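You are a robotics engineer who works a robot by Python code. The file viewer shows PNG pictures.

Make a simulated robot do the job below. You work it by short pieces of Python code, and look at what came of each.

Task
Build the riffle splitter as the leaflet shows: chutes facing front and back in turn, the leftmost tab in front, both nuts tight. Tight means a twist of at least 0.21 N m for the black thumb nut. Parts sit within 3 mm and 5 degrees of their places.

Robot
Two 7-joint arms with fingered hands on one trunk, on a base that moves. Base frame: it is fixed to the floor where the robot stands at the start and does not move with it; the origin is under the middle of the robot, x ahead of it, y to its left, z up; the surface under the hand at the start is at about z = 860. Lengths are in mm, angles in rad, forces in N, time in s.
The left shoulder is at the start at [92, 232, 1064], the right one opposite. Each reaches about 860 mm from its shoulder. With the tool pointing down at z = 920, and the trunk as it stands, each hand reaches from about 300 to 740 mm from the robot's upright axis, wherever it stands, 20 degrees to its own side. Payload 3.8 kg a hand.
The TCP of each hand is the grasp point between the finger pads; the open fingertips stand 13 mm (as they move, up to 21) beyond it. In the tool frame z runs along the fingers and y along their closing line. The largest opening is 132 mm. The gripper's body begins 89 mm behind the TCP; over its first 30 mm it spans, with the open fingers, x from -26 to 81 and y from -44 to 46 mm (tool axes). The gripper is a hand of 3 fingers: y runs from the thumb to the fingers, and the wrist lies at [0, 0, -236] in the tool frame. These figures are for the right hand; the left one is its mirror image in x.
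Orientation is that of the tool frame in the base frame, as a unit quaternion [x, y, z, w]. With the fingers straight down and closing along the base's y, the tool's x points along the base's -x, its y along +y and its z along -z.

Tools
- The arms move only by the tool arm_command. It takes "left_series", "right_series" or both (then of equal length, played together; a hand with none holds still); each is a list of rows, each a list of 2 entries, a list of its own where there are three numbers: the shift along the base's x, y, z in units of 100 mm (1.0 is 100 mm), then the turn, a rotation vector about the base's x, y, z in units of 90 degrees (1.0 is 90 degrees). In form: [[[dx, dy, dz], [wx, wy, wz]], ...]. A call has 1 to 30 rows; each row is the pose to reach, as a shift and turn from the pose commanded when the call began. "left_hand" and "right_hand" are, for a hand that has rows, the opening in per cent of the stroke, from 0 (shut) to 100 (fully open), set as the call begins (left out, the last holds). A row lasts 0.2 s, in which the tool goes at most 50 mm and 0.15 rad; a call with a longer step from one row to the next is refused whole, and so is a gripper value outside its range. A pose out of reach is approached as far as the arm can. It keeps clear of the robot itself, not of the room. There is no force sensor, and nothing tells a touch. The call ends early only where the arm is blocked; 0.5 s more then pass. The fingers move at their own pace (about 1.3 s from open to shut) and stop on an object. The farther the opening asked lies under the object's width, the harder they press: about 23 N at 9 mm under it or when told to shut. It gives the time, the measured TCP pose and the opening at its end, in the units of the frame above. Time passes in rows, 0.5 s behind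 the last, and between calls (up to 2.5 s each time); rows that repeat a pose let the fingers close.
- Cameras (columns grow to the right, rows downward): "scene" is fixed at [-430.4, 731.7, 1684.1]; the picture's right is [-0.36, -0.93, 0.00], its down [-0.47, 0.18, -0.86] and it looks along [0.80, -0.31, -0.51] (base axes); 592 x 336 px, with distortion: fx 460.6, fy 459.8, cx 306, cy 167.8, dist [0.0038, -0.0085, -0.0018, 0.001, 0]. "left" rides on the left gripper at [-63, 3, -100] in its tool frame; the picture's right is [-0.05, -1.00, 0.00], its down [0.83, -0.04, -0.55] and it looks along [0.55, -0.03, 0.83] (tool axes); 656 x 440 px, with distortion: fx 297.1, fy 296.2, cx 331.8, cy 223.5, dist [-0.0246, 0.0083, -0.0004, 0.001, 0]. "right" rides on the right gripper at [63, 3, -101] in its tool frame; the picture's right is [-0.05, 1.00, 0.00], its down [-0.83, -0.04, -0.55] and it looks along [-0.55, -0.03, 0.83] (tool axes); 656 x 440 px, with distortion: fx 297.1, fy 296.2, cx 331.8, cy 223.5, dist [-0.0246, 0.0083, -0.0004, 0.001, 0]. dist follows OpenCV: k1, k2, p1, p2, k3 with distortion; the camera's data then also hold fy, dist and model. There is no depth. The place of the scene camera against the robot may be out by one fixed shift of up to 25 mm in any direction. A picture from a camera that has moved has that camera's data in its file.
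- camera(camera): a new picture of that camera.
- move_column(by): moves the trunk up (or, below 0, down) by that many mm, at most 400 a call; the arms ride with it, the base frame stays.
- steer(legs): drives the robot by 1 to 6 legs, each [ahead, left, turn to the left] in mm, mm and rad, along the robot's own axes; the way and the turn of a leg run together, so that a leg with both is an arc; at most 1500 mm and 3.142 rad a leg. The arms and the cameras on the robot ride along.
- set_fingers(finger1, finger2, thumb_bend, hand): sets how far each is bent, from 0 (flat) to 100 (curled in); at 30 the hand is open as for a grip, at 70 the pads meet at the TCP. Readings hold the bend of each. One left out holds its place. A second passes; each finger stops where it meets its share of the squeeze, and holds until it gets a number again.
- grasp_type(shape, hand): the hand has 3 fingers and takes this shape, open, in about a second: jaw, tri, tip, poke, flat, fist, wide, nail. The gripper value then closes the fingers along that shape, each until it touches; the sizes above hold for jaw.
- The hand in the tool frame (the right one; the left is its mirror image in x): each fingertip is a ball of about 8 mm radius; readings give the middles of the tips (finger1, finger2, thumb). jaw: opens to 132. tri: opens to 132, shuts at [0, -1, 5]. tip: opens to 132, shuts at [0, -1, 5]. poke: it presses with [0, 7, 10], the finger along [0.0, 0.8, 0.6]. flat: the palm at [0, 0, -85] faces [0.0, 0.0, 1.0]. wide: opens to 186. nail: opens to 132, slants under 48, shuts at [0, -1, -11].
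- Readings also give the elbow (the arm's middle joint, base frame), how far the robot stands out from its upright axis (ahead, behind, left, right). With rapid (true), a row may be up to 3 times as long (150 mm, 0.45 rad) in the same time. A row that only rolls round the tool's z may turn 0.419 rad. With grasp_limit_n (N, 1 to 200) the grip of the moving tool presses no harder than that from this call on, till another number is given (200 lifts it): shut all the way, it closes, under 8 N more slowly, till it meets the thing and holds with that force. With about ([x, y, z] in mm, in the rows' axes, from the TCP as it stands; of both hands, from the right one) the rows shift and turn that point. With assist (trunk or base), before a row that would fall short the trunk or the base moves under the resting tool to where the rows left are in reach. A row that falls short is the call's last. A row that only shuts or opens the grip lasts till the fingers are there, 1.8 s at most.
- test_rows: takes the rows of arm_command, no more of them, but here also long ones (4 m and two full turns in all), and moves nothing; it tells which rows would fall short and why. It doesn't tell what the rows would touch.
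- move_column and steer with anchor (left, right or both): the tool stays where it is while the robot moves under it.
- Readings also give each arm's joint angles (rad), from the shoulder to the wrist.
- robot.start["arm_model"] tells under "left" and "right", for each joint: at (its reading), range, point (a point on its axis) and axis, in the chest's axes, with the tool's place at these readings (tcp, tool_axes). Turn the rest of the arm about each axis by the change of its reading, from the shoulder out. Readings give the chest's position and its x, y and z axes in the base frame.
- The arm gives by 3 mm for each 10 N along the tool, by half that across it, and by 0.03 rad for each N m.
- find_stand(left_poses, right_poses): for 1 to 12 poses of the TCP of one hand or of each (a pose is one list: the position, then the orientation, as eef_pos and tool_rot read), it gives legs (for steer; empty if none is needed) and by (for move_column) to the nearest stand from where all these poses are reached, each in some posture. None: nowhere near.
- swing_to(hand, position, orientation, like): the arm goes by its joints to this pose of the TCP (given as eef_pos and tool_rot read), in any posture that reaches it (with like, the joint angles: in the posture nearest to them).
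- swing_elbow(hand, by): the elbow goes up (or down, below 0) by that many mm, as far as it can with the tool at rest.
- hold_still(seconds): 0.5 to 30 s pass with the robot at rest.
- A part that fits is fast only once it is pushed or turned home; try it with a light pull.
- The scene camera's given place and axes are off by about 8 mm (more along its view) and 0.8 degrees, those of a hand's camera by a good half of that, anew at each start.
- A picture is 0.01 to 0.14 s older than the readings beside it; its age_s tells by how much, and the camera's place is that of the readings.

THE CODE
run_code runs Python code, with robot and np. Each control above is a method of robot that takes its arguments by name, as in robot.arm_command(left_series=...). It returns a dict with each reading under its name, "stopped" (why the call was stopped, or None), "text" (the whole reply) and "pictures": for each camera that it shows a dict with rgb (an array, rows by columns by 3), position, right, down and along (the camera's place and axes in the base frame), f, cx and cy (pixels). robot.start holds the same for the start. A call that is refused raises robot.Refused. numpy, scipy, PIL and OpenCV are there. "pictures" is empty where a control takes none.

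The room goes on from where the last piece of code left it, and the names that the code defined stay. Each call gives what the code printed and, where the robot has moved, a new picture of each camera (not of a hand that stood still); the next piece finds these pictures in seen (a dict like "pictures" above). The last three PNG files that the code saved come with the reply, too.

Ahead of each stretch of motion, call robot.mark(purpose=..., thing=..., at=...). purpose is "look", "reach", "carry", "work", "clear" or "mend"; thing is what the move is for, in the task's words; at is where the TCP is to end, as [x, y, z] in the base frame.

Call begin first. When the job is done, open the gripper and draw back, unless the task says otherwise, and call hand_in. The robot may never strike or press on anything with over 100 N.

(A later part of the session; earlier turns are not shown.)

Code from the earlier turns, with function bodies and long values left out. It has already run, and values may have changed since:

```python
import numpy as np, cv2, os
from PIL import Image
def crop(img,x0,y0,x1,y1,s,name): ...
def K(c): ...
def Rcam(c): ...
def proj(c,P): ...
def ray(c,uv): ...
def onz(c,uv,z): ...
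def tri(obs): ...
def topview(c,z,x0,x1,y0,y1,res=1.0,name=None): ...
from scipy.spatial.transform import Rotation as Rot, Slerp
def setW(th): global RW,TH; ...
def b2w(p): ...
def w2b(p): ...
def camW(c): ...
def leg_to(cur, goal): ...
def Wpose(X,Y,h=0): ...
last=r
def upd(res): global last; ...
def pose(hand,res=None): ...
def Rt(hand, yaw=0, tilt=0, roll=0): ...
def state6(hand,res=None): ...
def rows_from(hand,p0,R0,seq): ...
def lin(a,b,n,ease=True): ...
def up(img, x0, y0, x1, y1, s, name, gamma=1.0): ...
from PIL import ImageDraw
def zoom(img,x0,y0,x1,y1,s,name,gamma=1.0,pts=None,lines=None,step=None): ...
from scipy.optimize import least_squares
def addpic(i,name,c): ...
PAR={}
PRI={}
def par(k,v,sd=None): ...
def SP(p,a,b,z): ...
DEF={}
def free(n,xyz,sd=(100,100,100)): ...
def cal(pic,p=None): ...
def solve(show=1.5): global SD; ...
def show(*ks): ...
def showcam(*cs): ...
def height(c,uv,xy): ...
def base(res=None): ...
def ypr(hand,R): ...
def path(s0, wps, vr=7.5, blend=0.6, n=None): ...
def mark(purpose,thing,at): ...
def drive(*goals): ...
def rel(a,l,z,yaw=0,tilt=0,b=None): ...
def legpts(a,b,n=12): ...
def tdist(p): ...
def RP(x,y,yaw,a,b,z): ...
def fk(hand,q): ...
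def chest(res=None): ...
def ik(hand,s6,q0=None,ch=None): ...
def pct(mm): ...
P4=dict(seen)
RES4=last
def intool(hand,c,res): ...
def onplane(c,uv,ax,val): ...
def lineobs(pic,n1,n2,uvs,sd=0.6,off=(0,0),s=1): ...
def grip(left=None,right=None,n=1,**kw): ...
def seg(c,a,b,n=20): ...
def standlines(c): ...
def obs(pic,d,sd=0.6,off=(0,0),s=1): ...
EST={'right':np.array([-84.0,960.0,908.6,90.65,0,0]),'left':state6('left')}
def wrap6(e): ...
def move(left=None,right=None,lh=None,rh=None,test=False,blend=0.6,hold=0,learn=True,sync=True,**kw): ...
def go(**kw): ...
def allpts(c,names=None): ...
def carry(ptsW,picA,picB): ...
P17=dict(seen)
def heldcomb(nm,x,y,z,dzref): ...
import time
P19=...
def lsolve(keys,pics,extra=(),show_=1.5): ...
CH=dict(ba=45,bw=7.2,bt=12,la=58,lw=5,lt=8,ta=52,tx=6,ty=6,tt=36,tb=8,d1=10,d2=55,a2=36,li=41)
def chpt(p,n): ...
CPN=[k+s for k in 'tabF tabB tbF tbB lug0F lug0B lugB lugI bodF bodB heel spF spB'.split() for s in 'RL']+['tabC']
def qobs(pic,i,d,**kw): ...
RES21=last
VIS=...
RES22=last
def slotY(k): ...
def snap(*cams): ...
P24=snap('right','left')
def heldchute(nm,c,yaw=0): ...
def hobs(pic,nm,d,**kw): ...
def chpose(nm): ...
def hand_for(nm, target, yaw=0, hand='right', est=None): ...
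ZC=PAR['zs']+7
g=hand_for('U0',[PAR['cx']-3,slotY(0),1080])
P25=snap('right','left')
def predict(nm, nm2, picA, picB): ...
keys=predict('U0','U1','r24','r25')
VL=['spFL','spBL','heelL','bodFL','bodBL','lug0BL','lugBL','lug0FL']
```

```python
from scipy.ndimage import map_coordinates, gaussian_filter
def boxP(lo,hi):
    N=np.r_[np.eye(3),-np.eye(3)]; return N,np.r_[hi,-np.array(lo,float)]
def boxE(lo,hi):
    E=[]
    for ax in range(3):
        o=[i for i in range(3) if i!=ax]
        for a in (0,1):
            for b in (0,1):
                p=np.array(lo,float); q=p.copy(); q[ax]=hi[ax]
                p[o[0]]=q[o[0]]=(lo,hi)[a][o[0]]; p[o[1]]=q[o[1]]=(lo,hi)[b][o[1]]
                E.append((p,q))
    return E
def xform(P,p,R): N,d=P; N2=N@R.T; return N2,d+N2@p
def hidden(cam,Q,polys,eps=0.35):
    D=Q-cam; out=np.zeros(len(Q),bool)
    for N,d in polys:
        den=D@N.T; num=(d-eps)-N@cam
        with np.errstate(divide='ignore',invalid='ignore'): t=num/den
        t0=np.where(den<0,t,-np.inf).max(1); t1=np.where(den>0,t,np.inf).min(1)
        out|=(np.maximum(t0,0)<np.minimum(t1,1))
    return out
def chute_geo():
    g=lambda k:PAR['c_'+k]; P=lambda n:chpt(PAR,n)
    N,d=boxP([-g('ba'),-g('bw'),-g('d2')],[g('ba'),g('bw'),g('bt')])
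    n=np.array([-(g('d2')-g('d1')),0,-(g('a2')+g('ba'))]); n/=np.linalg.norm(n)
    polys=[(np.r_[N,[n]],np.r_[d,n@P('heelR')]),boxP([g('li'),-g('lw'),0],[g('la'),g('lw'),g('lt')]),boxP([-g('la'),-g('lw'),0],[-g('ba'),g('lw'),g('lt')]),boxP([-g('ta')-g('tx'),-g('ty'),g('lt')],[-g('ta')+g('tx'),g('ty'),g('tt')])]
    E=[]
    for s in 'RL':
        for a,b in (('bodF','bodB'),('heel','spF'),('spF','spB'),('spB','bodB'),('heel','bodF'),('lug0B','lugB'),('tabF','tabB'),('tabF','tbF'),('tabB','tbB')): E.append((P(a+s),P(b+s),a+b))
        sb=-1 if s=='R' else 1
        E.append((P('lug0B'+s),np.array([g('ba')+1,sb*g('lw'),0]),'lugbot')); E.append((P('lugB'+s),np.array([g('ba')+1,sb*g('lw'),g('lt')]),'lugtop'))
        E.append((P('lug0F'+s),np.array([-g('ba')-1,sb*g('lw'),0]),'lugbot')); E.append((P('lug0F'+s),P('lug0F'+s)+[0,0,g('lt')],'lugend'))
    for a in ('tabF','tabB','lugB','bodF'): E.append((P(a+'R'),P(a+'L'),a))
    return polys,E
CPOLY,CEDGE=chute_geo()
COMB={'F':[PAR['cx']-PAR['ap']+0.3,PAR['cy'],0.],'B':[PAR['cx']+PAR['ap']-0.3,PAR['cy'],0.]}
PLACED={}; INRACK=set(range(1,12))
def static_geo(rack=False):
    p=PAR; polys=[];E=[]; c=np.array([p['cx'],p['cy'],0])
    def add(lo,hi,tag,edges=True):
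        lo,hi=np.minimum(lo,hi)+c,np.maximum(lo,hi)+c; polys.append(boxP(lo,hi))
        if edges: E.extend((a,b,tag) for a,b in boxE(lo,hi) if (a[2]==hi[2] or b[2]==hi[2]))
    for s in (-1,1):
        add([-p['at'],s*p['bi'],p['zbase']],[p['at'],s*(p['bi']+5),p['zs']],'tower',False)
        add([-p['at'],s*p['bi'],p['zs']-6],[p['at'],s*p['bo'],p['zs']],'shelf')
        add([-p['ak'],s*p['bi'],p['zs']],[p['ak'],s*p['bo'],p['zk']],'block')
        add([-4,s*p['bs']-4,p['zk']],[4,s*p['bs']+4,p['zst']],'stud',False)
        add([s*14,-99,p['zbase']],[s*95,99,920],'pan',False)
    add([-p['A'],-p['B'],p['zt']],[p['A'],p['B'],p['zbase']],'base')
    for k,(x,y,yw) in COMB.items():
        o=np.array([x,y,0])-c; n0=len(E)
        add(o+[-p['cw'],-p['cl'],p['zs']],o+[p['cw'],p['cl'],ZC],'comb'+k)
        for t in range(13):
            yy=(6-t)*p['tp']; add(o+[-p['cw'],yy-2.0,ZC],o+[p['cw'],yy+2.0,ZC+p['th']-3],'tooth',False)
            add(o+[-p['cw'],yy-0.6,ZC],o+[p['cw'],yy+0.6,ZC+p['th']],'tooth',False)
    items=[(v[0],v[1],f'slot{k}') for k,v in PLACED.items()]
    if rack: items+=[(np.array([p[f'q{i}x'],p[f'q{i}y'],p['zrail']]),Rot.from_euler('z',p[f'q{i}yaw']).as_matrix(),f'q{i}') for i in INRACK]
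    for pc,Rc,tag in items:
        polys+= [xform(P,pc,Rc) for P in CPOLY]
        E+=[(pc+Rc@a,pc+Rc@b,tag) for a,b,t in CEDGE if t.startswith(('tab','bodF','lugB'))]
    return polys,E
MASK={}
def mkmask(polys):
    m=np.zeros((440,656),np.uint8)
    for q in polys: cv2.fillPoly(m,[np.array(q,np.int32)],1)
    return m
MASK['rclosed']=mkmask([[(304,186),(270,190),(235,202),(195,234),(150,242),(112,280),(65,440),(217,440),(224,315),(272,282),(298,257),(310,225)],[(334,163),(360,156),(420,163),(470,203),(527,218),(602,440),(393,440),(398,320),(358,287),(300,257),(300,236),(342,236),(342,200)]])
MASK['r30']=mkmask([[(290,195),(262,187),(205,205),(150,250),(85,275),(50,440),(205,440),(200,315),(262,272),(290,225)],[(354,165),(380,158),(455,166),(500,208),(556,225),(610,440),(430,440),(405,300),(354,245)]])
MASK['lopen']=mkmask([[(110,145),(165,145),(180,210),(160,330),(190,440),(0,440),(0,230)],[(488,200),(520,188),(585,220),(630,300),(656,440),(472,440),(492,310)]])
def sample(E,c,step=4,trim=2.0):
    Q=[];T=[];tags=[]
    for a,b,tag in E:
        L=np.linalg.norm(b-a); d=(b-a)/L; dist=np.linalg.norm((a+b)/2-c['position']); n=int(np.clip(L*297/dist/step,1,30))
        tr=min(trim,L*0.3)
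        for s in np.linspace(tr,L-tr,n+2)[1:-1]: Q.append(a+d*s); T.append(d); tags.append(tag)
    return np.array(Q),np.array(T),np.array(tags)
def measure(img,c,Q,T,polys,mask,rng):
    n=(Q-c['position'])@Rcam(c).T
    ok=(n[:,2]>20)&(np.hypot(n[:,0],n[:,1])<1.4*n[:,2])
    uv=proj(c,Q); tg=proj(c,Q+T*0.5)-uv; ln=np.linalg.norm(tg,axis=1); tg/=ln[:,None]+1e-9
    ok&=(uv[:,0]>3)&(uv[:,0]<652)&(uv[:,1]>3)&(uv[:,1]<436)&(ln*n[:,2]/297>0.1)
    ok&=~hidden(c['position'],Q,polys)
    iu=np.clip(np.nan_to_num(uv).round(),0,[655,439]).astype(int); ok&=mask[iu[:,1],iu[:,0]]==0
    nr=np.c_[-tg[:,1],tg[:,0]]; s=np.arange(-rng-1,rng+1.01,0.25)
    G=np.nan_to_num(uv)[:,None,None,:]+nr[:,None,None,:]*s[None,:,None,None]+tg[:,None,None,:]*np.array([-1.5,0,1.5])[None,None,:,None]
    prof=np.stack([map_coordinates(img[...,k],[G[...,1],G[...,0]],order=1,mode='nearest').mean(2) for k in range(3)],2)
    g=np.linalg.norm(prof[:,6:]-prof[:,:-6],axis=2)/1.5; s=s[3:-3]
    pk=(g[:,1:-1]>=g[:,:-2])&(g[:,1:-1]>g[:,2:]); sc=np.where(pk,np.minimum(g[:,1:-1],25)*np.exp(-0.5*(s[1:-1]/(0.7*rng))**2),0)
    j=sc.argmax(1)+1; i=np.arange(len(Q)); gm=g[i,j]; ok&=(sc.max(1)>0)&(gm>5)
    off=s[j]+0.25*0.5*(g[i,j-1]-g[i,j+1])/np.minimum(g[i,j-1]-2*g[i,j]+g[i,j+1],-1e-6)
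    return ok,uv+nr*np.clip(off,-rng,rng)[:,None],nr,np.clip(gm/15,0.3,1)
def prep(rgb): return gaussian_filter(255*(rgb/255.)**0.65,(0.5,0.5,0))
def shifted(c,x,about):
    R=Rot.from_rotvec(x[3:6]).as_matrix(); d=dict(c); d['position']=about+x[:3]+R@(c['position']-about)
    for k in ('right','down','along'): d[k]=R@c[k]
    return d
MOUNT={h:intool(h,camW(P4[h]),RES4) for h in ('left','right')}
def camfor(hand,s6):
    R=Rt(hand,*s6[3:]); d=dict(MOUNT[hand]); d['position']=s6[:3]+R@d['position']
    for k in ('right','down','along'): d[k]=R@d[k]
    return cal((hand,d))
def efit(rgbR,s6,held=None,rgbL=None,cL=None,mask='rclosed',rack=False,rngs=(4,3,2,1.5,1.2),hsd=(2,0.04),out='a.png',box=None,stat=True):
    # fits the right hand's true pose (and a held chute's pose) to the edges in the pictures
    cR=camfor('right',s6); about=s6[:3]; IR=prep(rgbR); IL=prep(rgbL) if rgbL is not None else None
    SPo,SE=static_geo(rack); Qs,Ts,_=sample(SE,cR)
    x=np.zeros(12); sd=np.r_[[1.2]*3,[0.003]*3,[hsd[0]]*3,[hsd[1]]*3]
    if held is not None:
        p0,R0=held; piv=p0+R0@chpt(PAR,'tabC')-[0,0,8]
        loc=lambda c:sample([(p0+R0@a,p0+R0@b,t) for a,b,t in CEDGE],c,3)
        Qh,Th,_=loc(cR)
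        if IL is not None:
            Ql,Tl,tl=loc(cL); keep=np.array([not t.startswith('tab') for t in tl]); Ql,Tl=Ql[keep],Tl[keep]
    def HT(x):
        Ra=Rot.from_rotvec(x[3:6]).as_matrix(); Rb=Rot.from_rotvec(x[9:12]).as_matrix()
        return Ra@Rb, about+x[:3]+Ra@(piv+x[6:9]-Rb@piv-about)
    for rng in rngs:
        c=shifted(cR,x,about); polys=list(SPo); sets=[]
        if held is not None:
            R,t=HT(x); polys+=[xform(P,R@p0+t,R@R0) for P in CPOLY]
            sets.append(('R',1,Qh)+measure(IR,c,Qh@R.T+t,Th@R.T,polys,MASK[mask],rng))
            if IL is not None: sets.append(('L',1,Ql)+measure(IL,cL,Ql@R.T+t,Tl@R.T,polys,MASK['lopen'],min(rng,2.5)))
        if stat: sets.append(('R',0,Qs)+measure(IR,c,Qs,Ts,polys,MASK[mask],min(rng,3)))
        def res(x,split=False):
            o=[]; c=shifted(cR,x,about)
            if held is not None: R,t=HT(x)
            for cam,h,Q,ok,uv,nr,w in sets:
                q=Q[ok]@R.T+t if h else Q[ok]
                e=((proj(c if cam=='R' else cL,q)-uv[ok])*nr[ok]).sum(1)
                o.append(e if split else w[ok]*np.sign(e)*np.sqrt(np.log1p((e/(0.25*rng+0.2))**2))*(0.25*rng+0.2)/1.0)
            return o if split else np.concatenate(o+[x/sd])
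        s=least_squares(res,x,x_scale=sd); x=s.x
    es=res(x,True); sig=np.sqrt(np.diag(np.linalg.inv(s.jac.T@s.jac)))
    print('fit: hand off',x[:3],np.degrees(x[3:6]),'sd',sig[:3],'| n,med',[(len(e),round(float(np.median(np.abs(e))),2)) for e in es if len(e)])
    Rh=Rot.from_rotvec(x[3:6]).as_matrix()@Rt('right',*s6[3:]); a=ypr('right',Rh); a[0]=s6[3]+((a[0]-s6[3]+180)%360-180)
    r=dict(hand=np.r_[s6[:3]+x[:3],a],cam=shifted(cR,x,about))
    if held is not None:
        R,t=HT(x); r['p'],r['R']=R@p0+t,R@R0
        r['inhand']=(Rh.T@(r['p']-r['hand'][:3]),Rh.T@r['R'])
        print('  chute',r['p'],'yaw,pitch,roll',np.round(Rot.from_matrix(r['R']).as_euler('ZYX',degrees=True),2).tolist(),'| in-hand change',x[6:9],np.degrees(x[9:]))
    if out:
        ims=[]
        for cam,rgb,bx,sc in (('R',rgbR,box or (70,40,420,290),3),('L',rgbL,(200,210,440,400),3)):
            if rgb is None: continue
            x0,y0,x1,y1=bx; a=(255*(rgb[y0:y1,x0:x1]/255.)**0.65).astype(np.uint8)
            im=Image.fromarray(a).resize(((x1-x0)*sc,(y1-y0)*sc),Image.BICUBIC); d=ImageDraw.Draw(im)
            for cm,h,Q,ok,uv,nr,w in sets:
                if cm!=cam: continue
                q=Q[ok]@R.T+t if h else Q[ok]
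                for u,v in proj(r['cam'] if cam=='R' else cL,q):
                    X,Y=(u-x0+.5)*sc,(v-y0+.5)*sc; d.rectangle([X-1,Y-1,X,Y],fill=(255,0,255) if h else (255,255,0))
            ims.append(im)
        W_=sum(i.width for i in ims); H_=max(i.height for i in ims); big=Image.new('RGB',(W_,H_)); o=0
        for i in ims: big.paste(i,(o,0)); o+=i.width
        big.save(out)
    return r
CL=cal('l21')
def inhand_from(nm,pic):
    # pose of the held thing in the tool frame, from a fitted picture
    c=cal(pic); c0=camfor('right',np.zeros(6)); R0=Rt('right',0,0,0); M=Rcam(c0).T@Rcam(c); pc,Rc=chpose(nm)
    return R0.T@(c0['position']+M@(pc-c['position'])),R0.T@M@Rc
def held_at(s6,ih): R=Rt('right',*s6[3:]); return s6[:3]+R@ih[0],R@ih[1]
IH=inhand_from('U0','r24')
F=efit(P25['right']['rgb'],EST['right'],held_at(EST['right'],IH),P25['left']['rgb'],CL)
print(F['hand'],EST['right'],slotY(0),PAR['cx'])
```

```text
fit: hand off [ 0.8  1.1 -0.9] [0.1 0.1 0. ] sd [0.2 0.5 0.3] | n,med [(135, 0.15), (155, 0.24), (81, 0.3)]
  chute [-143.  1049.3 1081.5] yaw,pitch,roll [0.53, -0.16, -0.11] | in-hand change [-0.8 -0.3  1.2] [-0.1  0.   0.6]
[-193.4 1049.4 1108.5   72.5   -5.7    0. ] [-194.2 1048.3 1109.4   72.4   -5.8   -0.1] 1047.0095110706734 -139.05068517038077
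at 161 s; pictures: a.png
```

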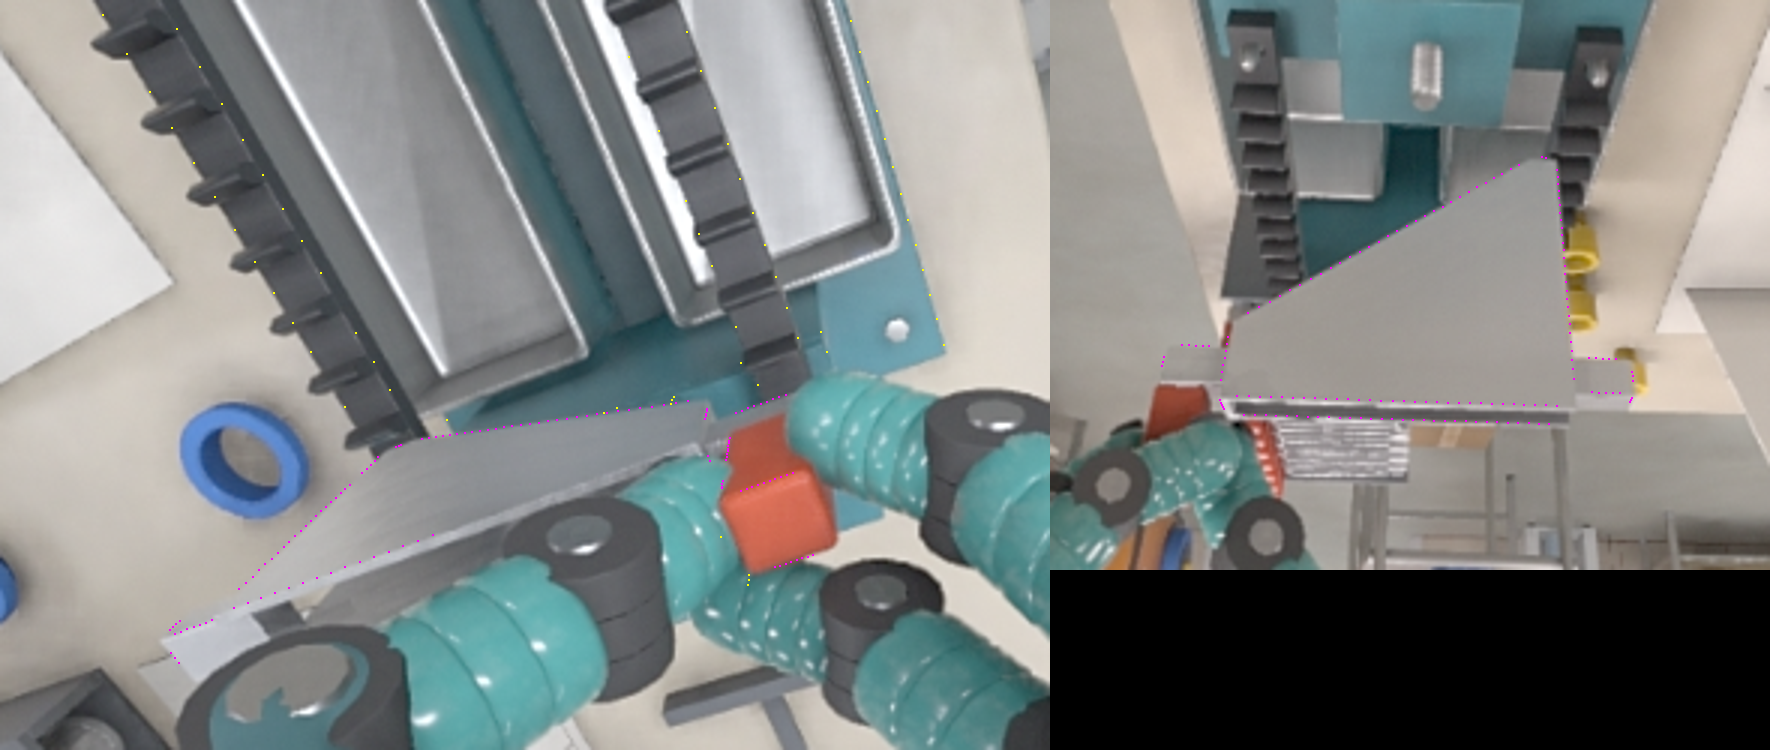

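```python
A_=dict(off=(104.5,104.5),s=6)
qobs('r21',0,dict(tabBR=(1229,412),tabFR=(1394,407),tabBL=(1240,549),tabFL=(1399,543),tbBR=(1246,298),tbFR=(1387,294),lug0FR=(1373,267),lugBR=(82,357),lugBL=(124,451),lug0BR=(135,321),bodBR=(210,347),bodFR=(1194,302),bodBL=(266,485),bodFL=(1206,444),heelR=(1210,229)),**A_)
qobs('r21',1,dict(tabBR=(1257,741),tabFR=(1405,737),tabBL=(1265,850),tabFL=(1409,845),lugBR=(214,643),lugBL=(252,720),lug0BR=(256,599),bodBL=(381,757),bodFR=(1222,608),bodFL=(1235,726),lug0FR=(1386,557)),**A_)
A_=dict(off=(59.5,109.5),s=4)
qobs('r22',0,dict(tabBR=(991,372),tabFR=(1121,368),tabBL=(999,474),tabFL=(1125,470),tbBR=(1002,264),tbFR=(1114,261),lug0FR=(1104,233),lugBR=(89,308),lugBL=(129,377),lug0BR=(136,274),bodBL=(236,405),bodFR=(964,270),bodFL=(974,377),heelR=(975,201)),**A_)
qobs('r22',1,dict(lugBR=(210,518),lugBL=(238,575),lug0BR=(249,481),bodFR=(985,497),bodFL=(996,582)),**A_)
hobs('l21','U1',dict(spFL=(962,199),spBL=(1016,199),heelL=(363,527),bodFL=(346,672),bodBL=(1052,694),lug0BL=(1163,602),lugBL=(1165,672),lug0FL=(236,573)),off=(199.5,229.5),s=6)
hobs('r25','U1',dict(tabBR=(1000,483),tabFR=(1150,421),tabBL=(1050,610),tabFL=(1199,556),lugBR=(66,718),heelR=(975,316),spFR=(490,382),spBR=(447,398)),off=(109.5,109.5),s=5)
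obs('r25',dict(boltFL=(1295,200),baseFL=(1375,238),shoFL=(1275,510)),off=(109.5,109.5),s=5)
t0=time.time(); solve(); print(time.time()-t0)
show(*['c_'+k for k in CH],'zrail','zt','zs','cx','cy','tp'); showcam('left','right')
for pc in ('r21','r22','r24','r25'): show(*[f'{pc}_{a}{i}' for a in 'tr' for i in range(3)])
print(chpose('U1')[0],np.degrees([PAR['U1'+k] for k in ('yaw','pit','rol')]))
print(state6('right',RES21),state6('right',RES22),PAR['q0x'],PAR['q0y'])
for pc in ('r21','r22'):
    c=cal(pc); print(pc,'tab in camera',(DEF['q0tabC'](PAR)-c['position'])@Rcam(c).T)
```

```text
res l2 boltBL [-0.4 -1.7]
  res s3 gFR [-1.6  0. ]
  res r0 gBR [0.9 1.5]
  res l3 ring2 [-1.6 -0.4]
  res l5 ring2 [ 3.1 -0.2]
cost 142.3 n 954
68.72913193702698
c_ba=43.9±0.1, c_bw=6.8±0.1, c_bt=13.3±0.2, c_la=59.6±0.1, c_lw=4.8±0.1, c_lt=8.9±0.2, c_ta=54.5±0.1, c_tx=6.3±0.1, c_ty=5.9±0.1, c_tt=34.9±0.3, c_tb=10.7±0.4, c_d1=5.8±0.3, c_d2=60.9±0.3, c_a2=36.5±0.3, c_li=40.9±0.3, zrail=932.9±1.5, zt=860.4±1.8, zs=989.4±1.4, cx=-139.0±0.4, cy=958.9±0.5, tp=16.0±0.1
left_t0=-0.6±0.6, left_t1=0.9±1.0, left_t2=3.6±1.2, left_r0=-0.0029±0.0014, left_r1=0.0063±0.0015, left_r2=-0.0038±0.0015
right_t0=2.3±0.6, right_t1=0.5±0.9, right_t2=-1.9±1.3, right_r0=-0.0022±0.0014, right_r1=0.0068±0.0014, right_r2=-0.0045±0.0014
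r21_t0=0.9±0.5, r21_t1=-0.5±0.5, r21_t2=0.2±0.5, r21_r0=0.0001±0.0024, r21_r1=0.0012±0.0022, r21_r2=0.0000±0.0018
r22_t0=-1.3±0.5, r22_t1=0.5±0.5, r22_t2=0.5±0.5, r22_r0=-0.0017±0.0025, r22_r1=-0.0003±0.0023, r22_r2=0.0006±0.0018
r24_t0=-0.2±0.5, r24_t1=0.1±0.6, r24_t2=0.1±0.5, r24_r0=0.0005±0.0022, r24_r1=-0.0006±0.0020, r24_r2=0.0006±0.0024
r25_t0=0.4±0.5, r25_t1=0.2±0.6, r25_t2=-0.0±0.5, r25_r0=-0.0008±0.0021, r25_r1=-0.0004±0.0019, r25_r2=0.0008±0.0028
[-142.7 1047.5 1081. ] [ 0.6 -0.2 -0.5]
[-244.4  398.7  992.1   90.1   -0.2   -0.1] [-243.8  400.1  963.3   90.1   -0.2   -0.1] -189.57957370956484 398.2114179072385
r21 tab in camera [ -3.9 -18.6 140.4]
r22 tab in camera [ -3.   -3.3 115.6]
at 161 s; pictures: none, as the robot has not moved
```

```python
CPOLY,CEDGE=chute_geo(); ZC=PAR['zs']+7; CL=cal('l21')
COMB={'F':[PAR['cx']-PAR['ap']+0.3,PAR['cy'],0.],'B':[PAR['cx']+PAR['ap']-0.3,PAR['cy'],0.]}
def toothpts():
    Q=[]
    for k,(x,y,_) in COMB.items():
        for t in range(13):
            for s in (-1,1):
                Q+=[[x+s*PAR['cw'],y+(6-t)*PAR['tp'],ZC+PAR['th']],[x+s*PAR['cw'],y+(6-t)*PAR['tp']-2.25,ZC]]
    return np.array(Q)
zoom(P24['right']['rgb'],110,0,350,185,6,'a.png',0.5,pts=proj(cal('r24'),toothpts()))
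zoom(P17['left']['rgb'],490,0,656,260,4,'c.png',0.5)
zoom(P19['left']['rgb'],500,0,656,260,5,'b.png',0.5,pts=proj(cal('l19'),toothpts()[52:]))
os.remove('c.png')
```

```text
a.png u=109.5+X/6  v=-0.5+Y/6
c.png u=489.5+X/4  v=-0.5+Y/4
b.png u=499.5+X/5  v=-0.5+Y/5
at 161 s; pictures: a.png, b.png
```

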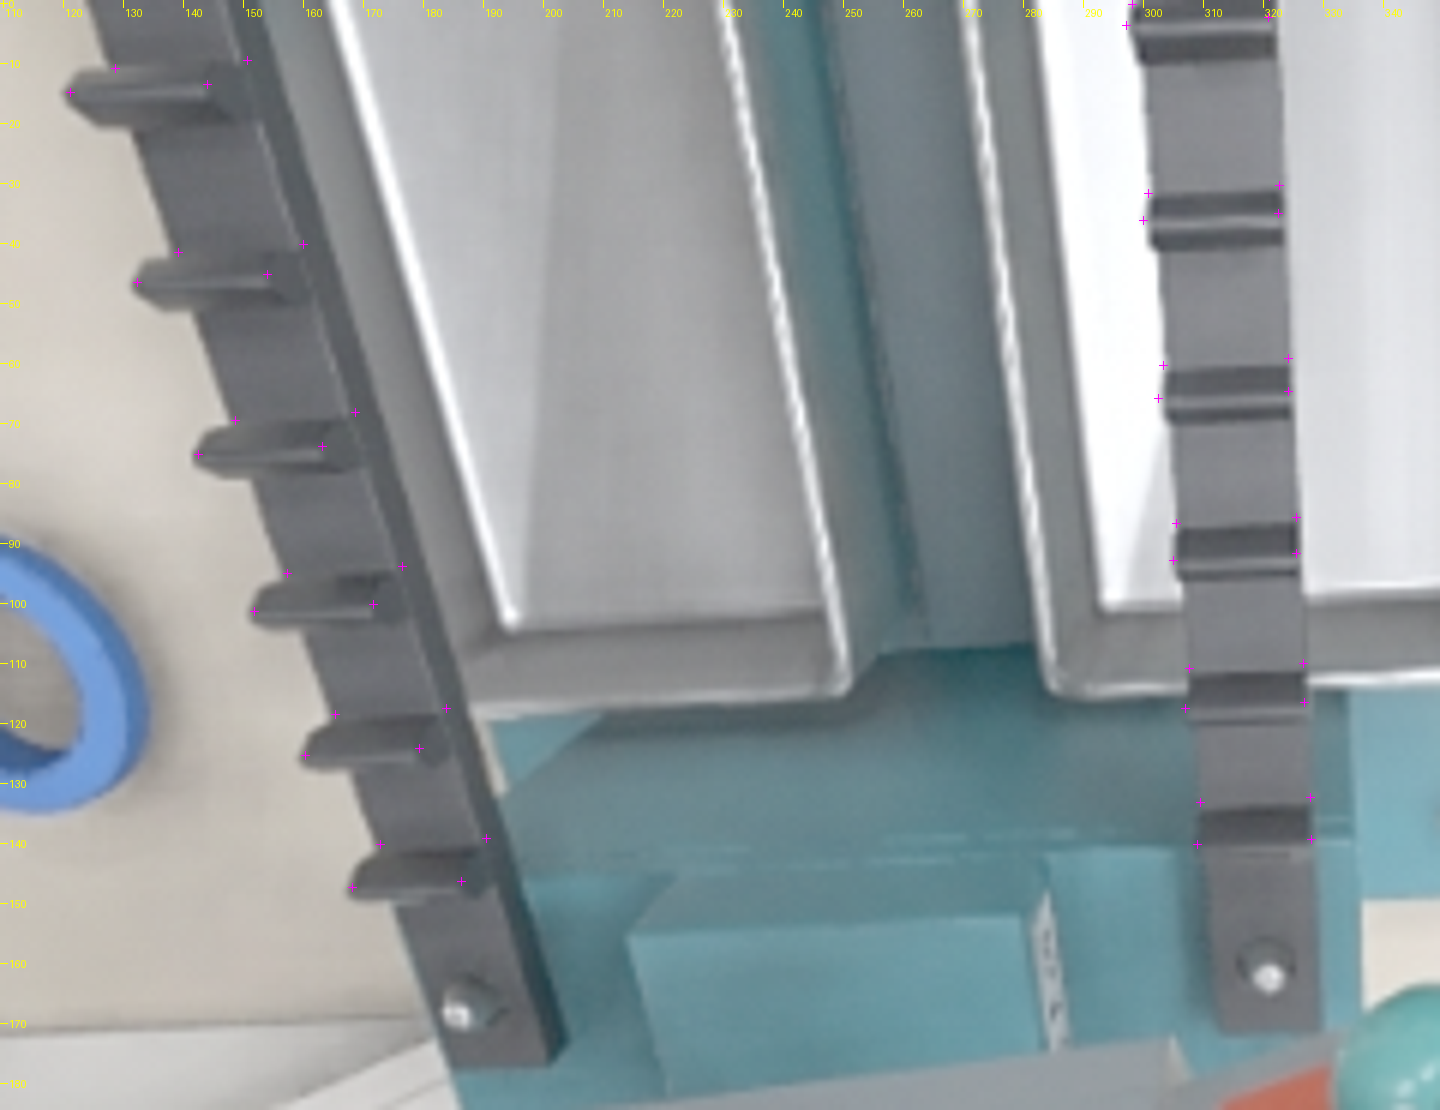

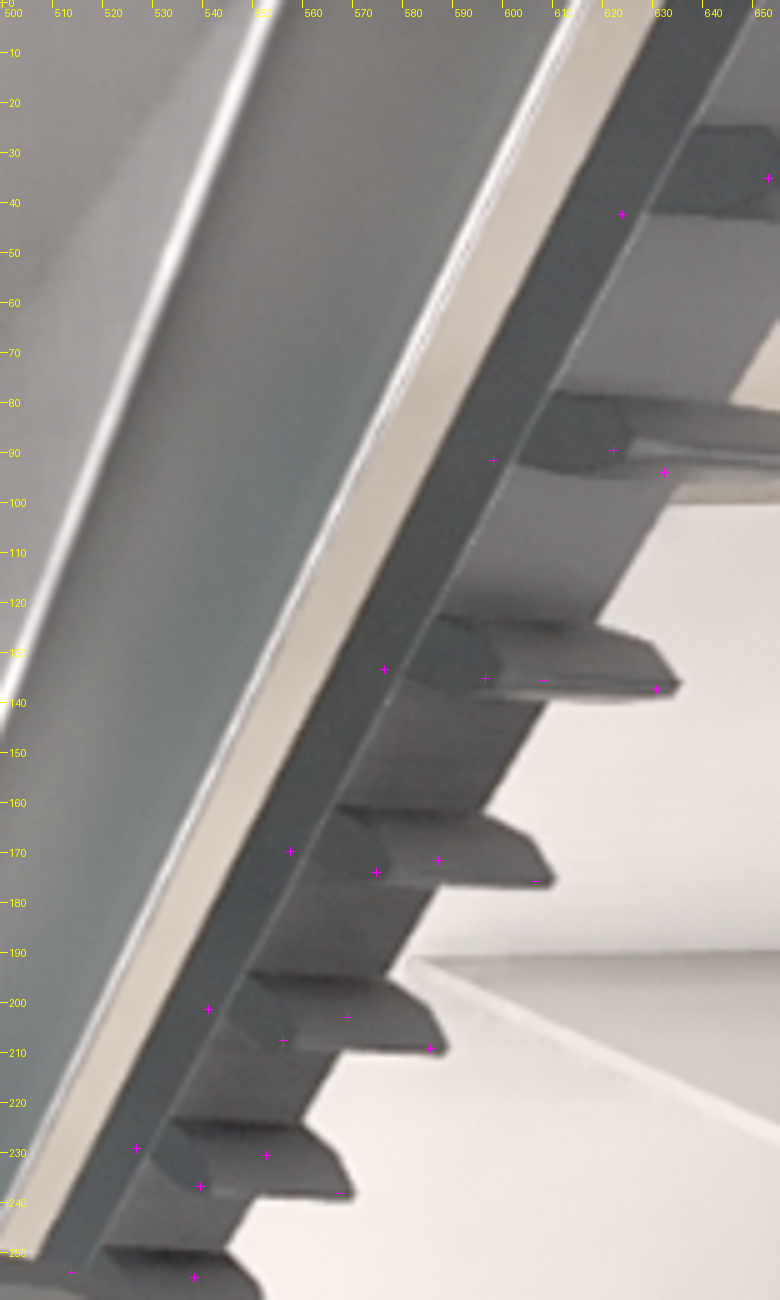

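```python
COMB['F'][0]-=0.3; COMB['F'][1]+=0.3; COMB['B'][1]+=0.2
_sg=static_geo; LOOK=[1]
def static_geo(rack=False):
    polys,E=_sg(rack)
    for k,(x,y,_) in COMB.items():
        for t in range(13):
            yy=y+(6-t)*PAR['tp']-2.1*LOOK[0]
            E.append((np.array([x-6.9,yy,ZC]),np.array([x+6.9,yy,ZC]),'tooth'))
    return polys,E
def measure(img,c,Q,T,polys,mask,rng):
    n=(Q-c['position'])@Rcam(c).T
    ok=(n[:,2]>20)&(np.hypot(n[:,0],n[:,1])<1.4*n[:,2])
    uv=proj(c,Q); tg=proj(c,Q+T*0.5)-uv; ln=np.linalg.norm(tg,axis=1); tg/=ln[:,None]+1e-9
    ok&=(uv[:,0]>3)&(uv[:,0]<652)&(uv[:,1]>3)&(uv[:,1]<436)&(ln*n[:,2]/297>0.1)
    ok&=~hidden(c['position'],Q,polys)
    iu=np.clip(np.nan_to_num(uv).round(),0,[655,439]).astype(int); ok&=mask[iu[:,1],iu[:,0]]==0
    nr=np.c_[-tg[:,1],tg[:,0]]; s=np.arange(-rng-1,rng+1.01,0.25)
    G=np.nan_to_num(uv)[:,None,None,:]+nr[:,None,None,:]*s[None,:,None,None]+tg[:,None,None,:]*np.array([-1.5,0,1.5])[None,None,:,None]
    prof=np.stack([map_coordinates(img[...,k],[G[...,1],G[...,0]],order=1,mode='nearest').mean(2) for k in range(3)],2)
    dI=(prof[:,6:]-prof[:,:-6])/1.5; g=np.linalg.norm(dI,axis=2); s=s[3:-3]
    tooth=(np.abs(Q[:,2]-ZC)<1e-6)&(np.abs(T[:,0])>0.999)&(np.abs(Q[:,1]-PAR['cy'])<105)
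    g=np.where(tooth[:,None]&(dI.sum(2)*np.sign(nr[:,1])[:,None]>0),0,g)
    pk=(g[:,1:-1]>=g[:,:-2])&(g[:,1:-1]>g[:,2:]); sc=np.where(pk,np.minimum(g[:,1:-1],25)*np.exp(-0.5*(s[1:-1]/(0.7*rng))**2),0)
    j=sc.argmax(1)+1; i=np.arange(len(Q)); gm=g[i,j]; ok&=(sc.max(1)>0)&(gm>5)
    off=s[j]+0.25*0.5*(g[i,j-1]-g[i,j+1])/np.minimum(g[i,j-1]-2*g[i,j]+g[i,j+1],-1e-6)
    return ok,uv+nr*np.clip(off,-rng,rng)[:,None],nr,np.clip(gm/15,0.3,1)
IH=inhand_from('U1','r25')
F=efit(P25['right']['rgb'],EST['right'],held_at(EST['right'],IH),P25['left']['rgb'],CL,out='b.png')
def hand_to(F,target,yaw=0):
    # hand pose that puts the fitted chute at target, upright; given in terms of the fitted hand pose
    s=F['hand']; dR=Rot.from_euler('z',yaw,degrees=True).as_matrix()@F['R'].T
    a=ypr('right',dR@Rt('right',*s[3:])); a[0]=s[3]+((a[0]-s[3]+180)%360-180)
    return np.r_[np.array(target,float)+dR@(s[:3]-F['p']),a]
def slot(k): return np.array([(COMB['F'][0]+COMB['B'][0])/2,(COMB['F'][1]+COMB['B'][1])/2+(5.5-k)*PAR['tp']])
def look(ih,**kw):
    global PS
    PS=snap('right','left')
    s=(2*EST['right']+EST['right']+wrap6(state6('right')-EST['right']))/3
    return efit(PS['right']['rgb'],s,held_at(s,ih),PS['left']['rgb'],CL,**kw)
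if np.linalg.norm(F['p']-chpose('U1')[0])<1.5:
    EST['right']=F['hand'].copy(); sx,sy=slot(0)
    mark('carry','chute, tab in front, into the leftmost slot',hand_to(F,[sx,sy,ZC]))
    go(right=[(hand_to(F,[sx-3,sy,1035]),15),(hand_to(F,[sx-0.5,sy,1017]),8)],learn=False)
    F=look(F['inhand']); print('slot',slot(0))
```

```text
fit: hand off [ 0.8 -0.8 -1. ] [-0.   0.1  0. ] sd [0.2 0.3 0.3] | n,med [(137, 0.1), (158, 0.23), (113, 0.23)]
  chute [-142.7 1047.5 1080.6] yaw,pitch,roll [0.39, -0.34, -0.17] | in-hand change [-0.6  0.   0.4] [ 0.3 -0.1 -0.2]
right 7 rows est [-190.2 1047.5 1045.1   72.1   -5.8    0.3] reading off [-0.4  1.3  2.9 -0.2  0.1  0. ] open 2.3 t 162.4
fit: hand off [-0.4 -0.1 -0.9] [ 0.2 -0.  -0. ] sd [0.2 0.2 0.2] | n,med [(145, 0.12), (100, 0.23), (136, 0.22)]
  chute [-140.4 1047.7 1017. ] yaw,pitch,roll [0.74, 1.37, 0.09] | in-hand change [ 0.6 -0.6  1.2] [-0.2  1.4  0.8]
slot [-139.2 1047.2]
at 162 s; pictures: scene, right, b.png, a.png
```

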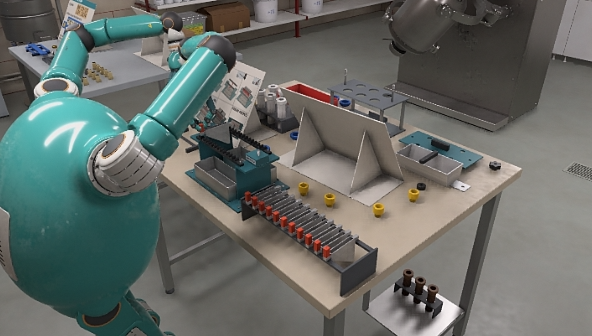

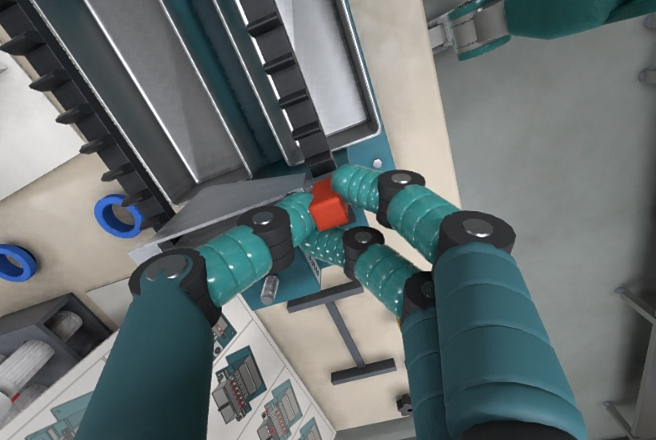

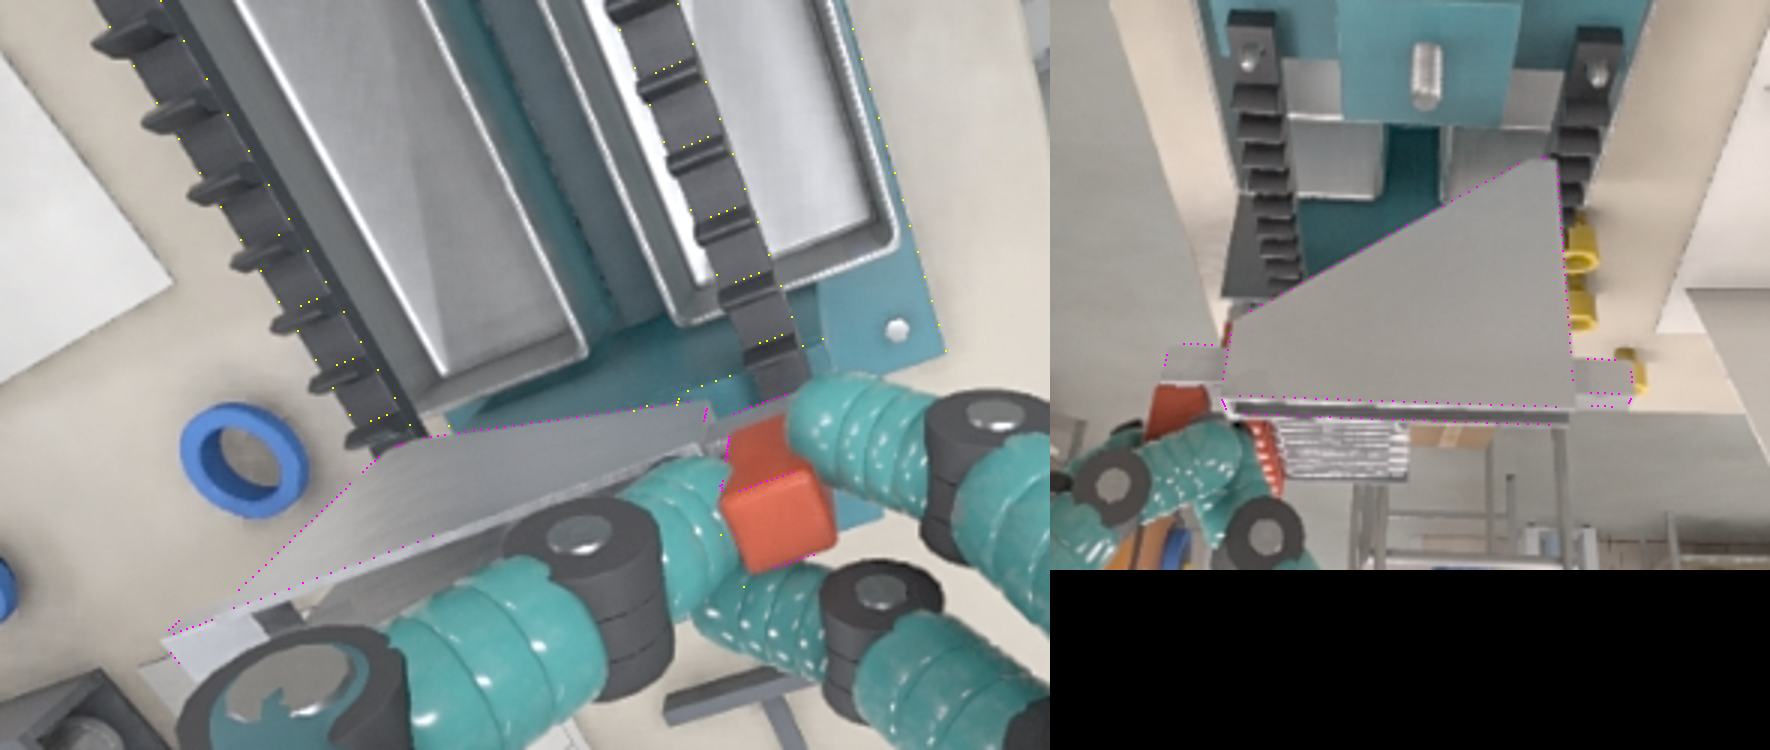

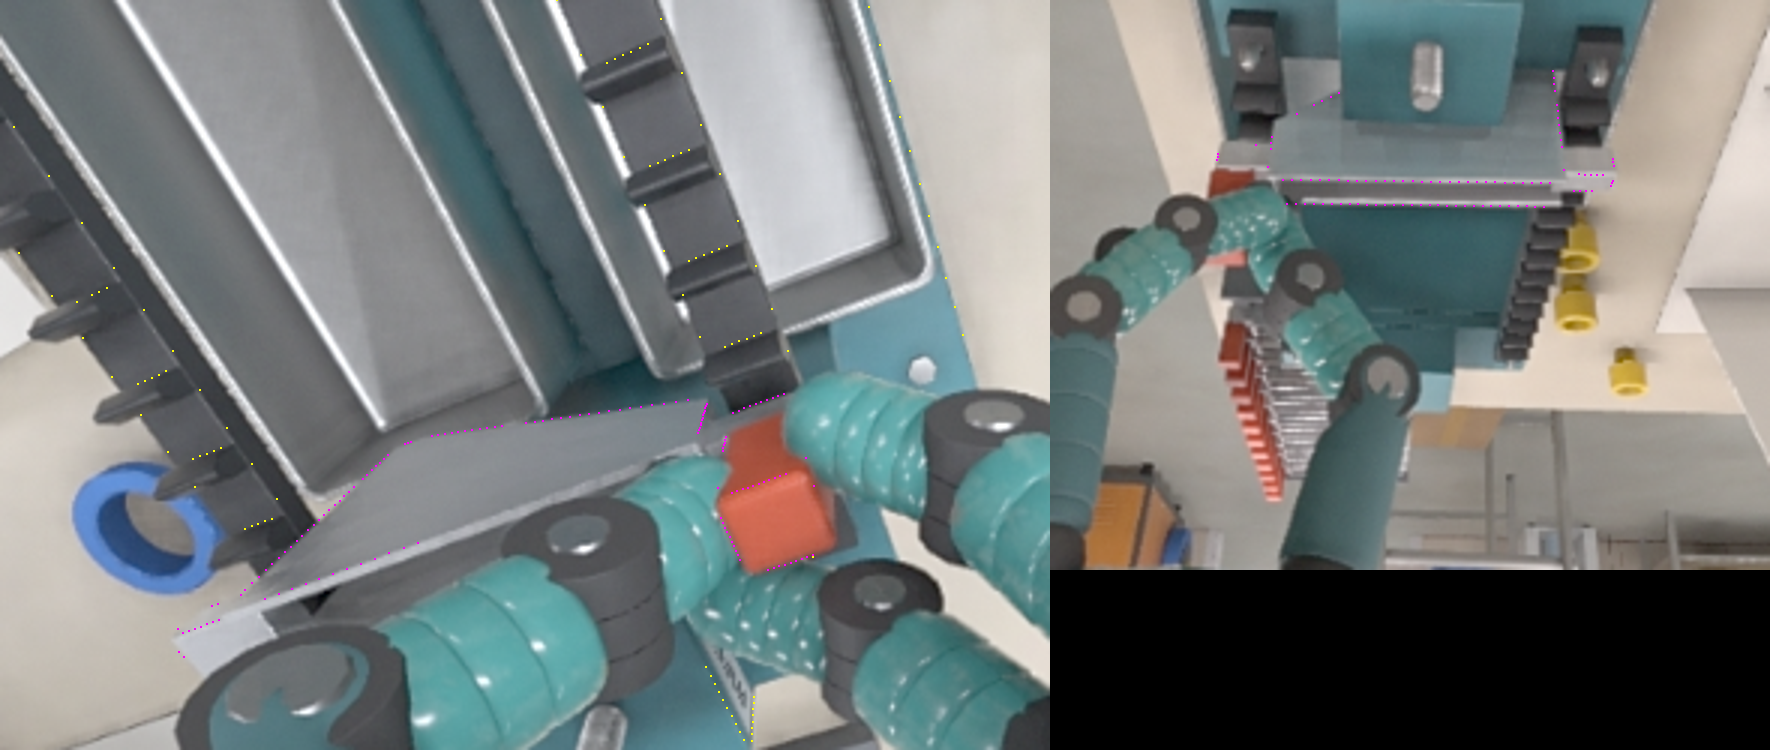

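```python
EST['right']=F['hand'].copy(); sx,sy=slot(0)
go(right=[(hand_to(F,[sx,sy,1012]),4),(hand_to(F,[sx,sy,ZC+0.3]),4.5)],learn=False)
F=look(F['inhand']); print('slot',slot(0),ZC)
zoom(PS['left']['rgb'],235,205,415,300,8,'b.png',0.55)
```

```text
right 7 rows est [-190.2 1048.  1023.7   71.2   -5.1   -1. ] reading off [-0.4  1.5  4.1  0.2 -0.3 -0.3] open 2.4 t 164.2
fit: hand off [ 0.3 -0.9  0.8] [ 0.2 -0.   0.1] sd [0.2 0.1 0.2] | n,med [(157, 0.14), (94, 0.39), (132, 0.18)]
  chute [-138.4 1047.5  998.1] yaw,pitch,roll [0.08, -0.16, 0.23] | in-hand change [ 0.5  0.6 -1. ] [ 0.2 -0.1 -0.2]
slot [-139.2 1047.2] 996.4132383076068
b.png u=234.5+X/8  v=204.5+Y/8
at 164 s; pictures: scene, right, a.png, b.png
```

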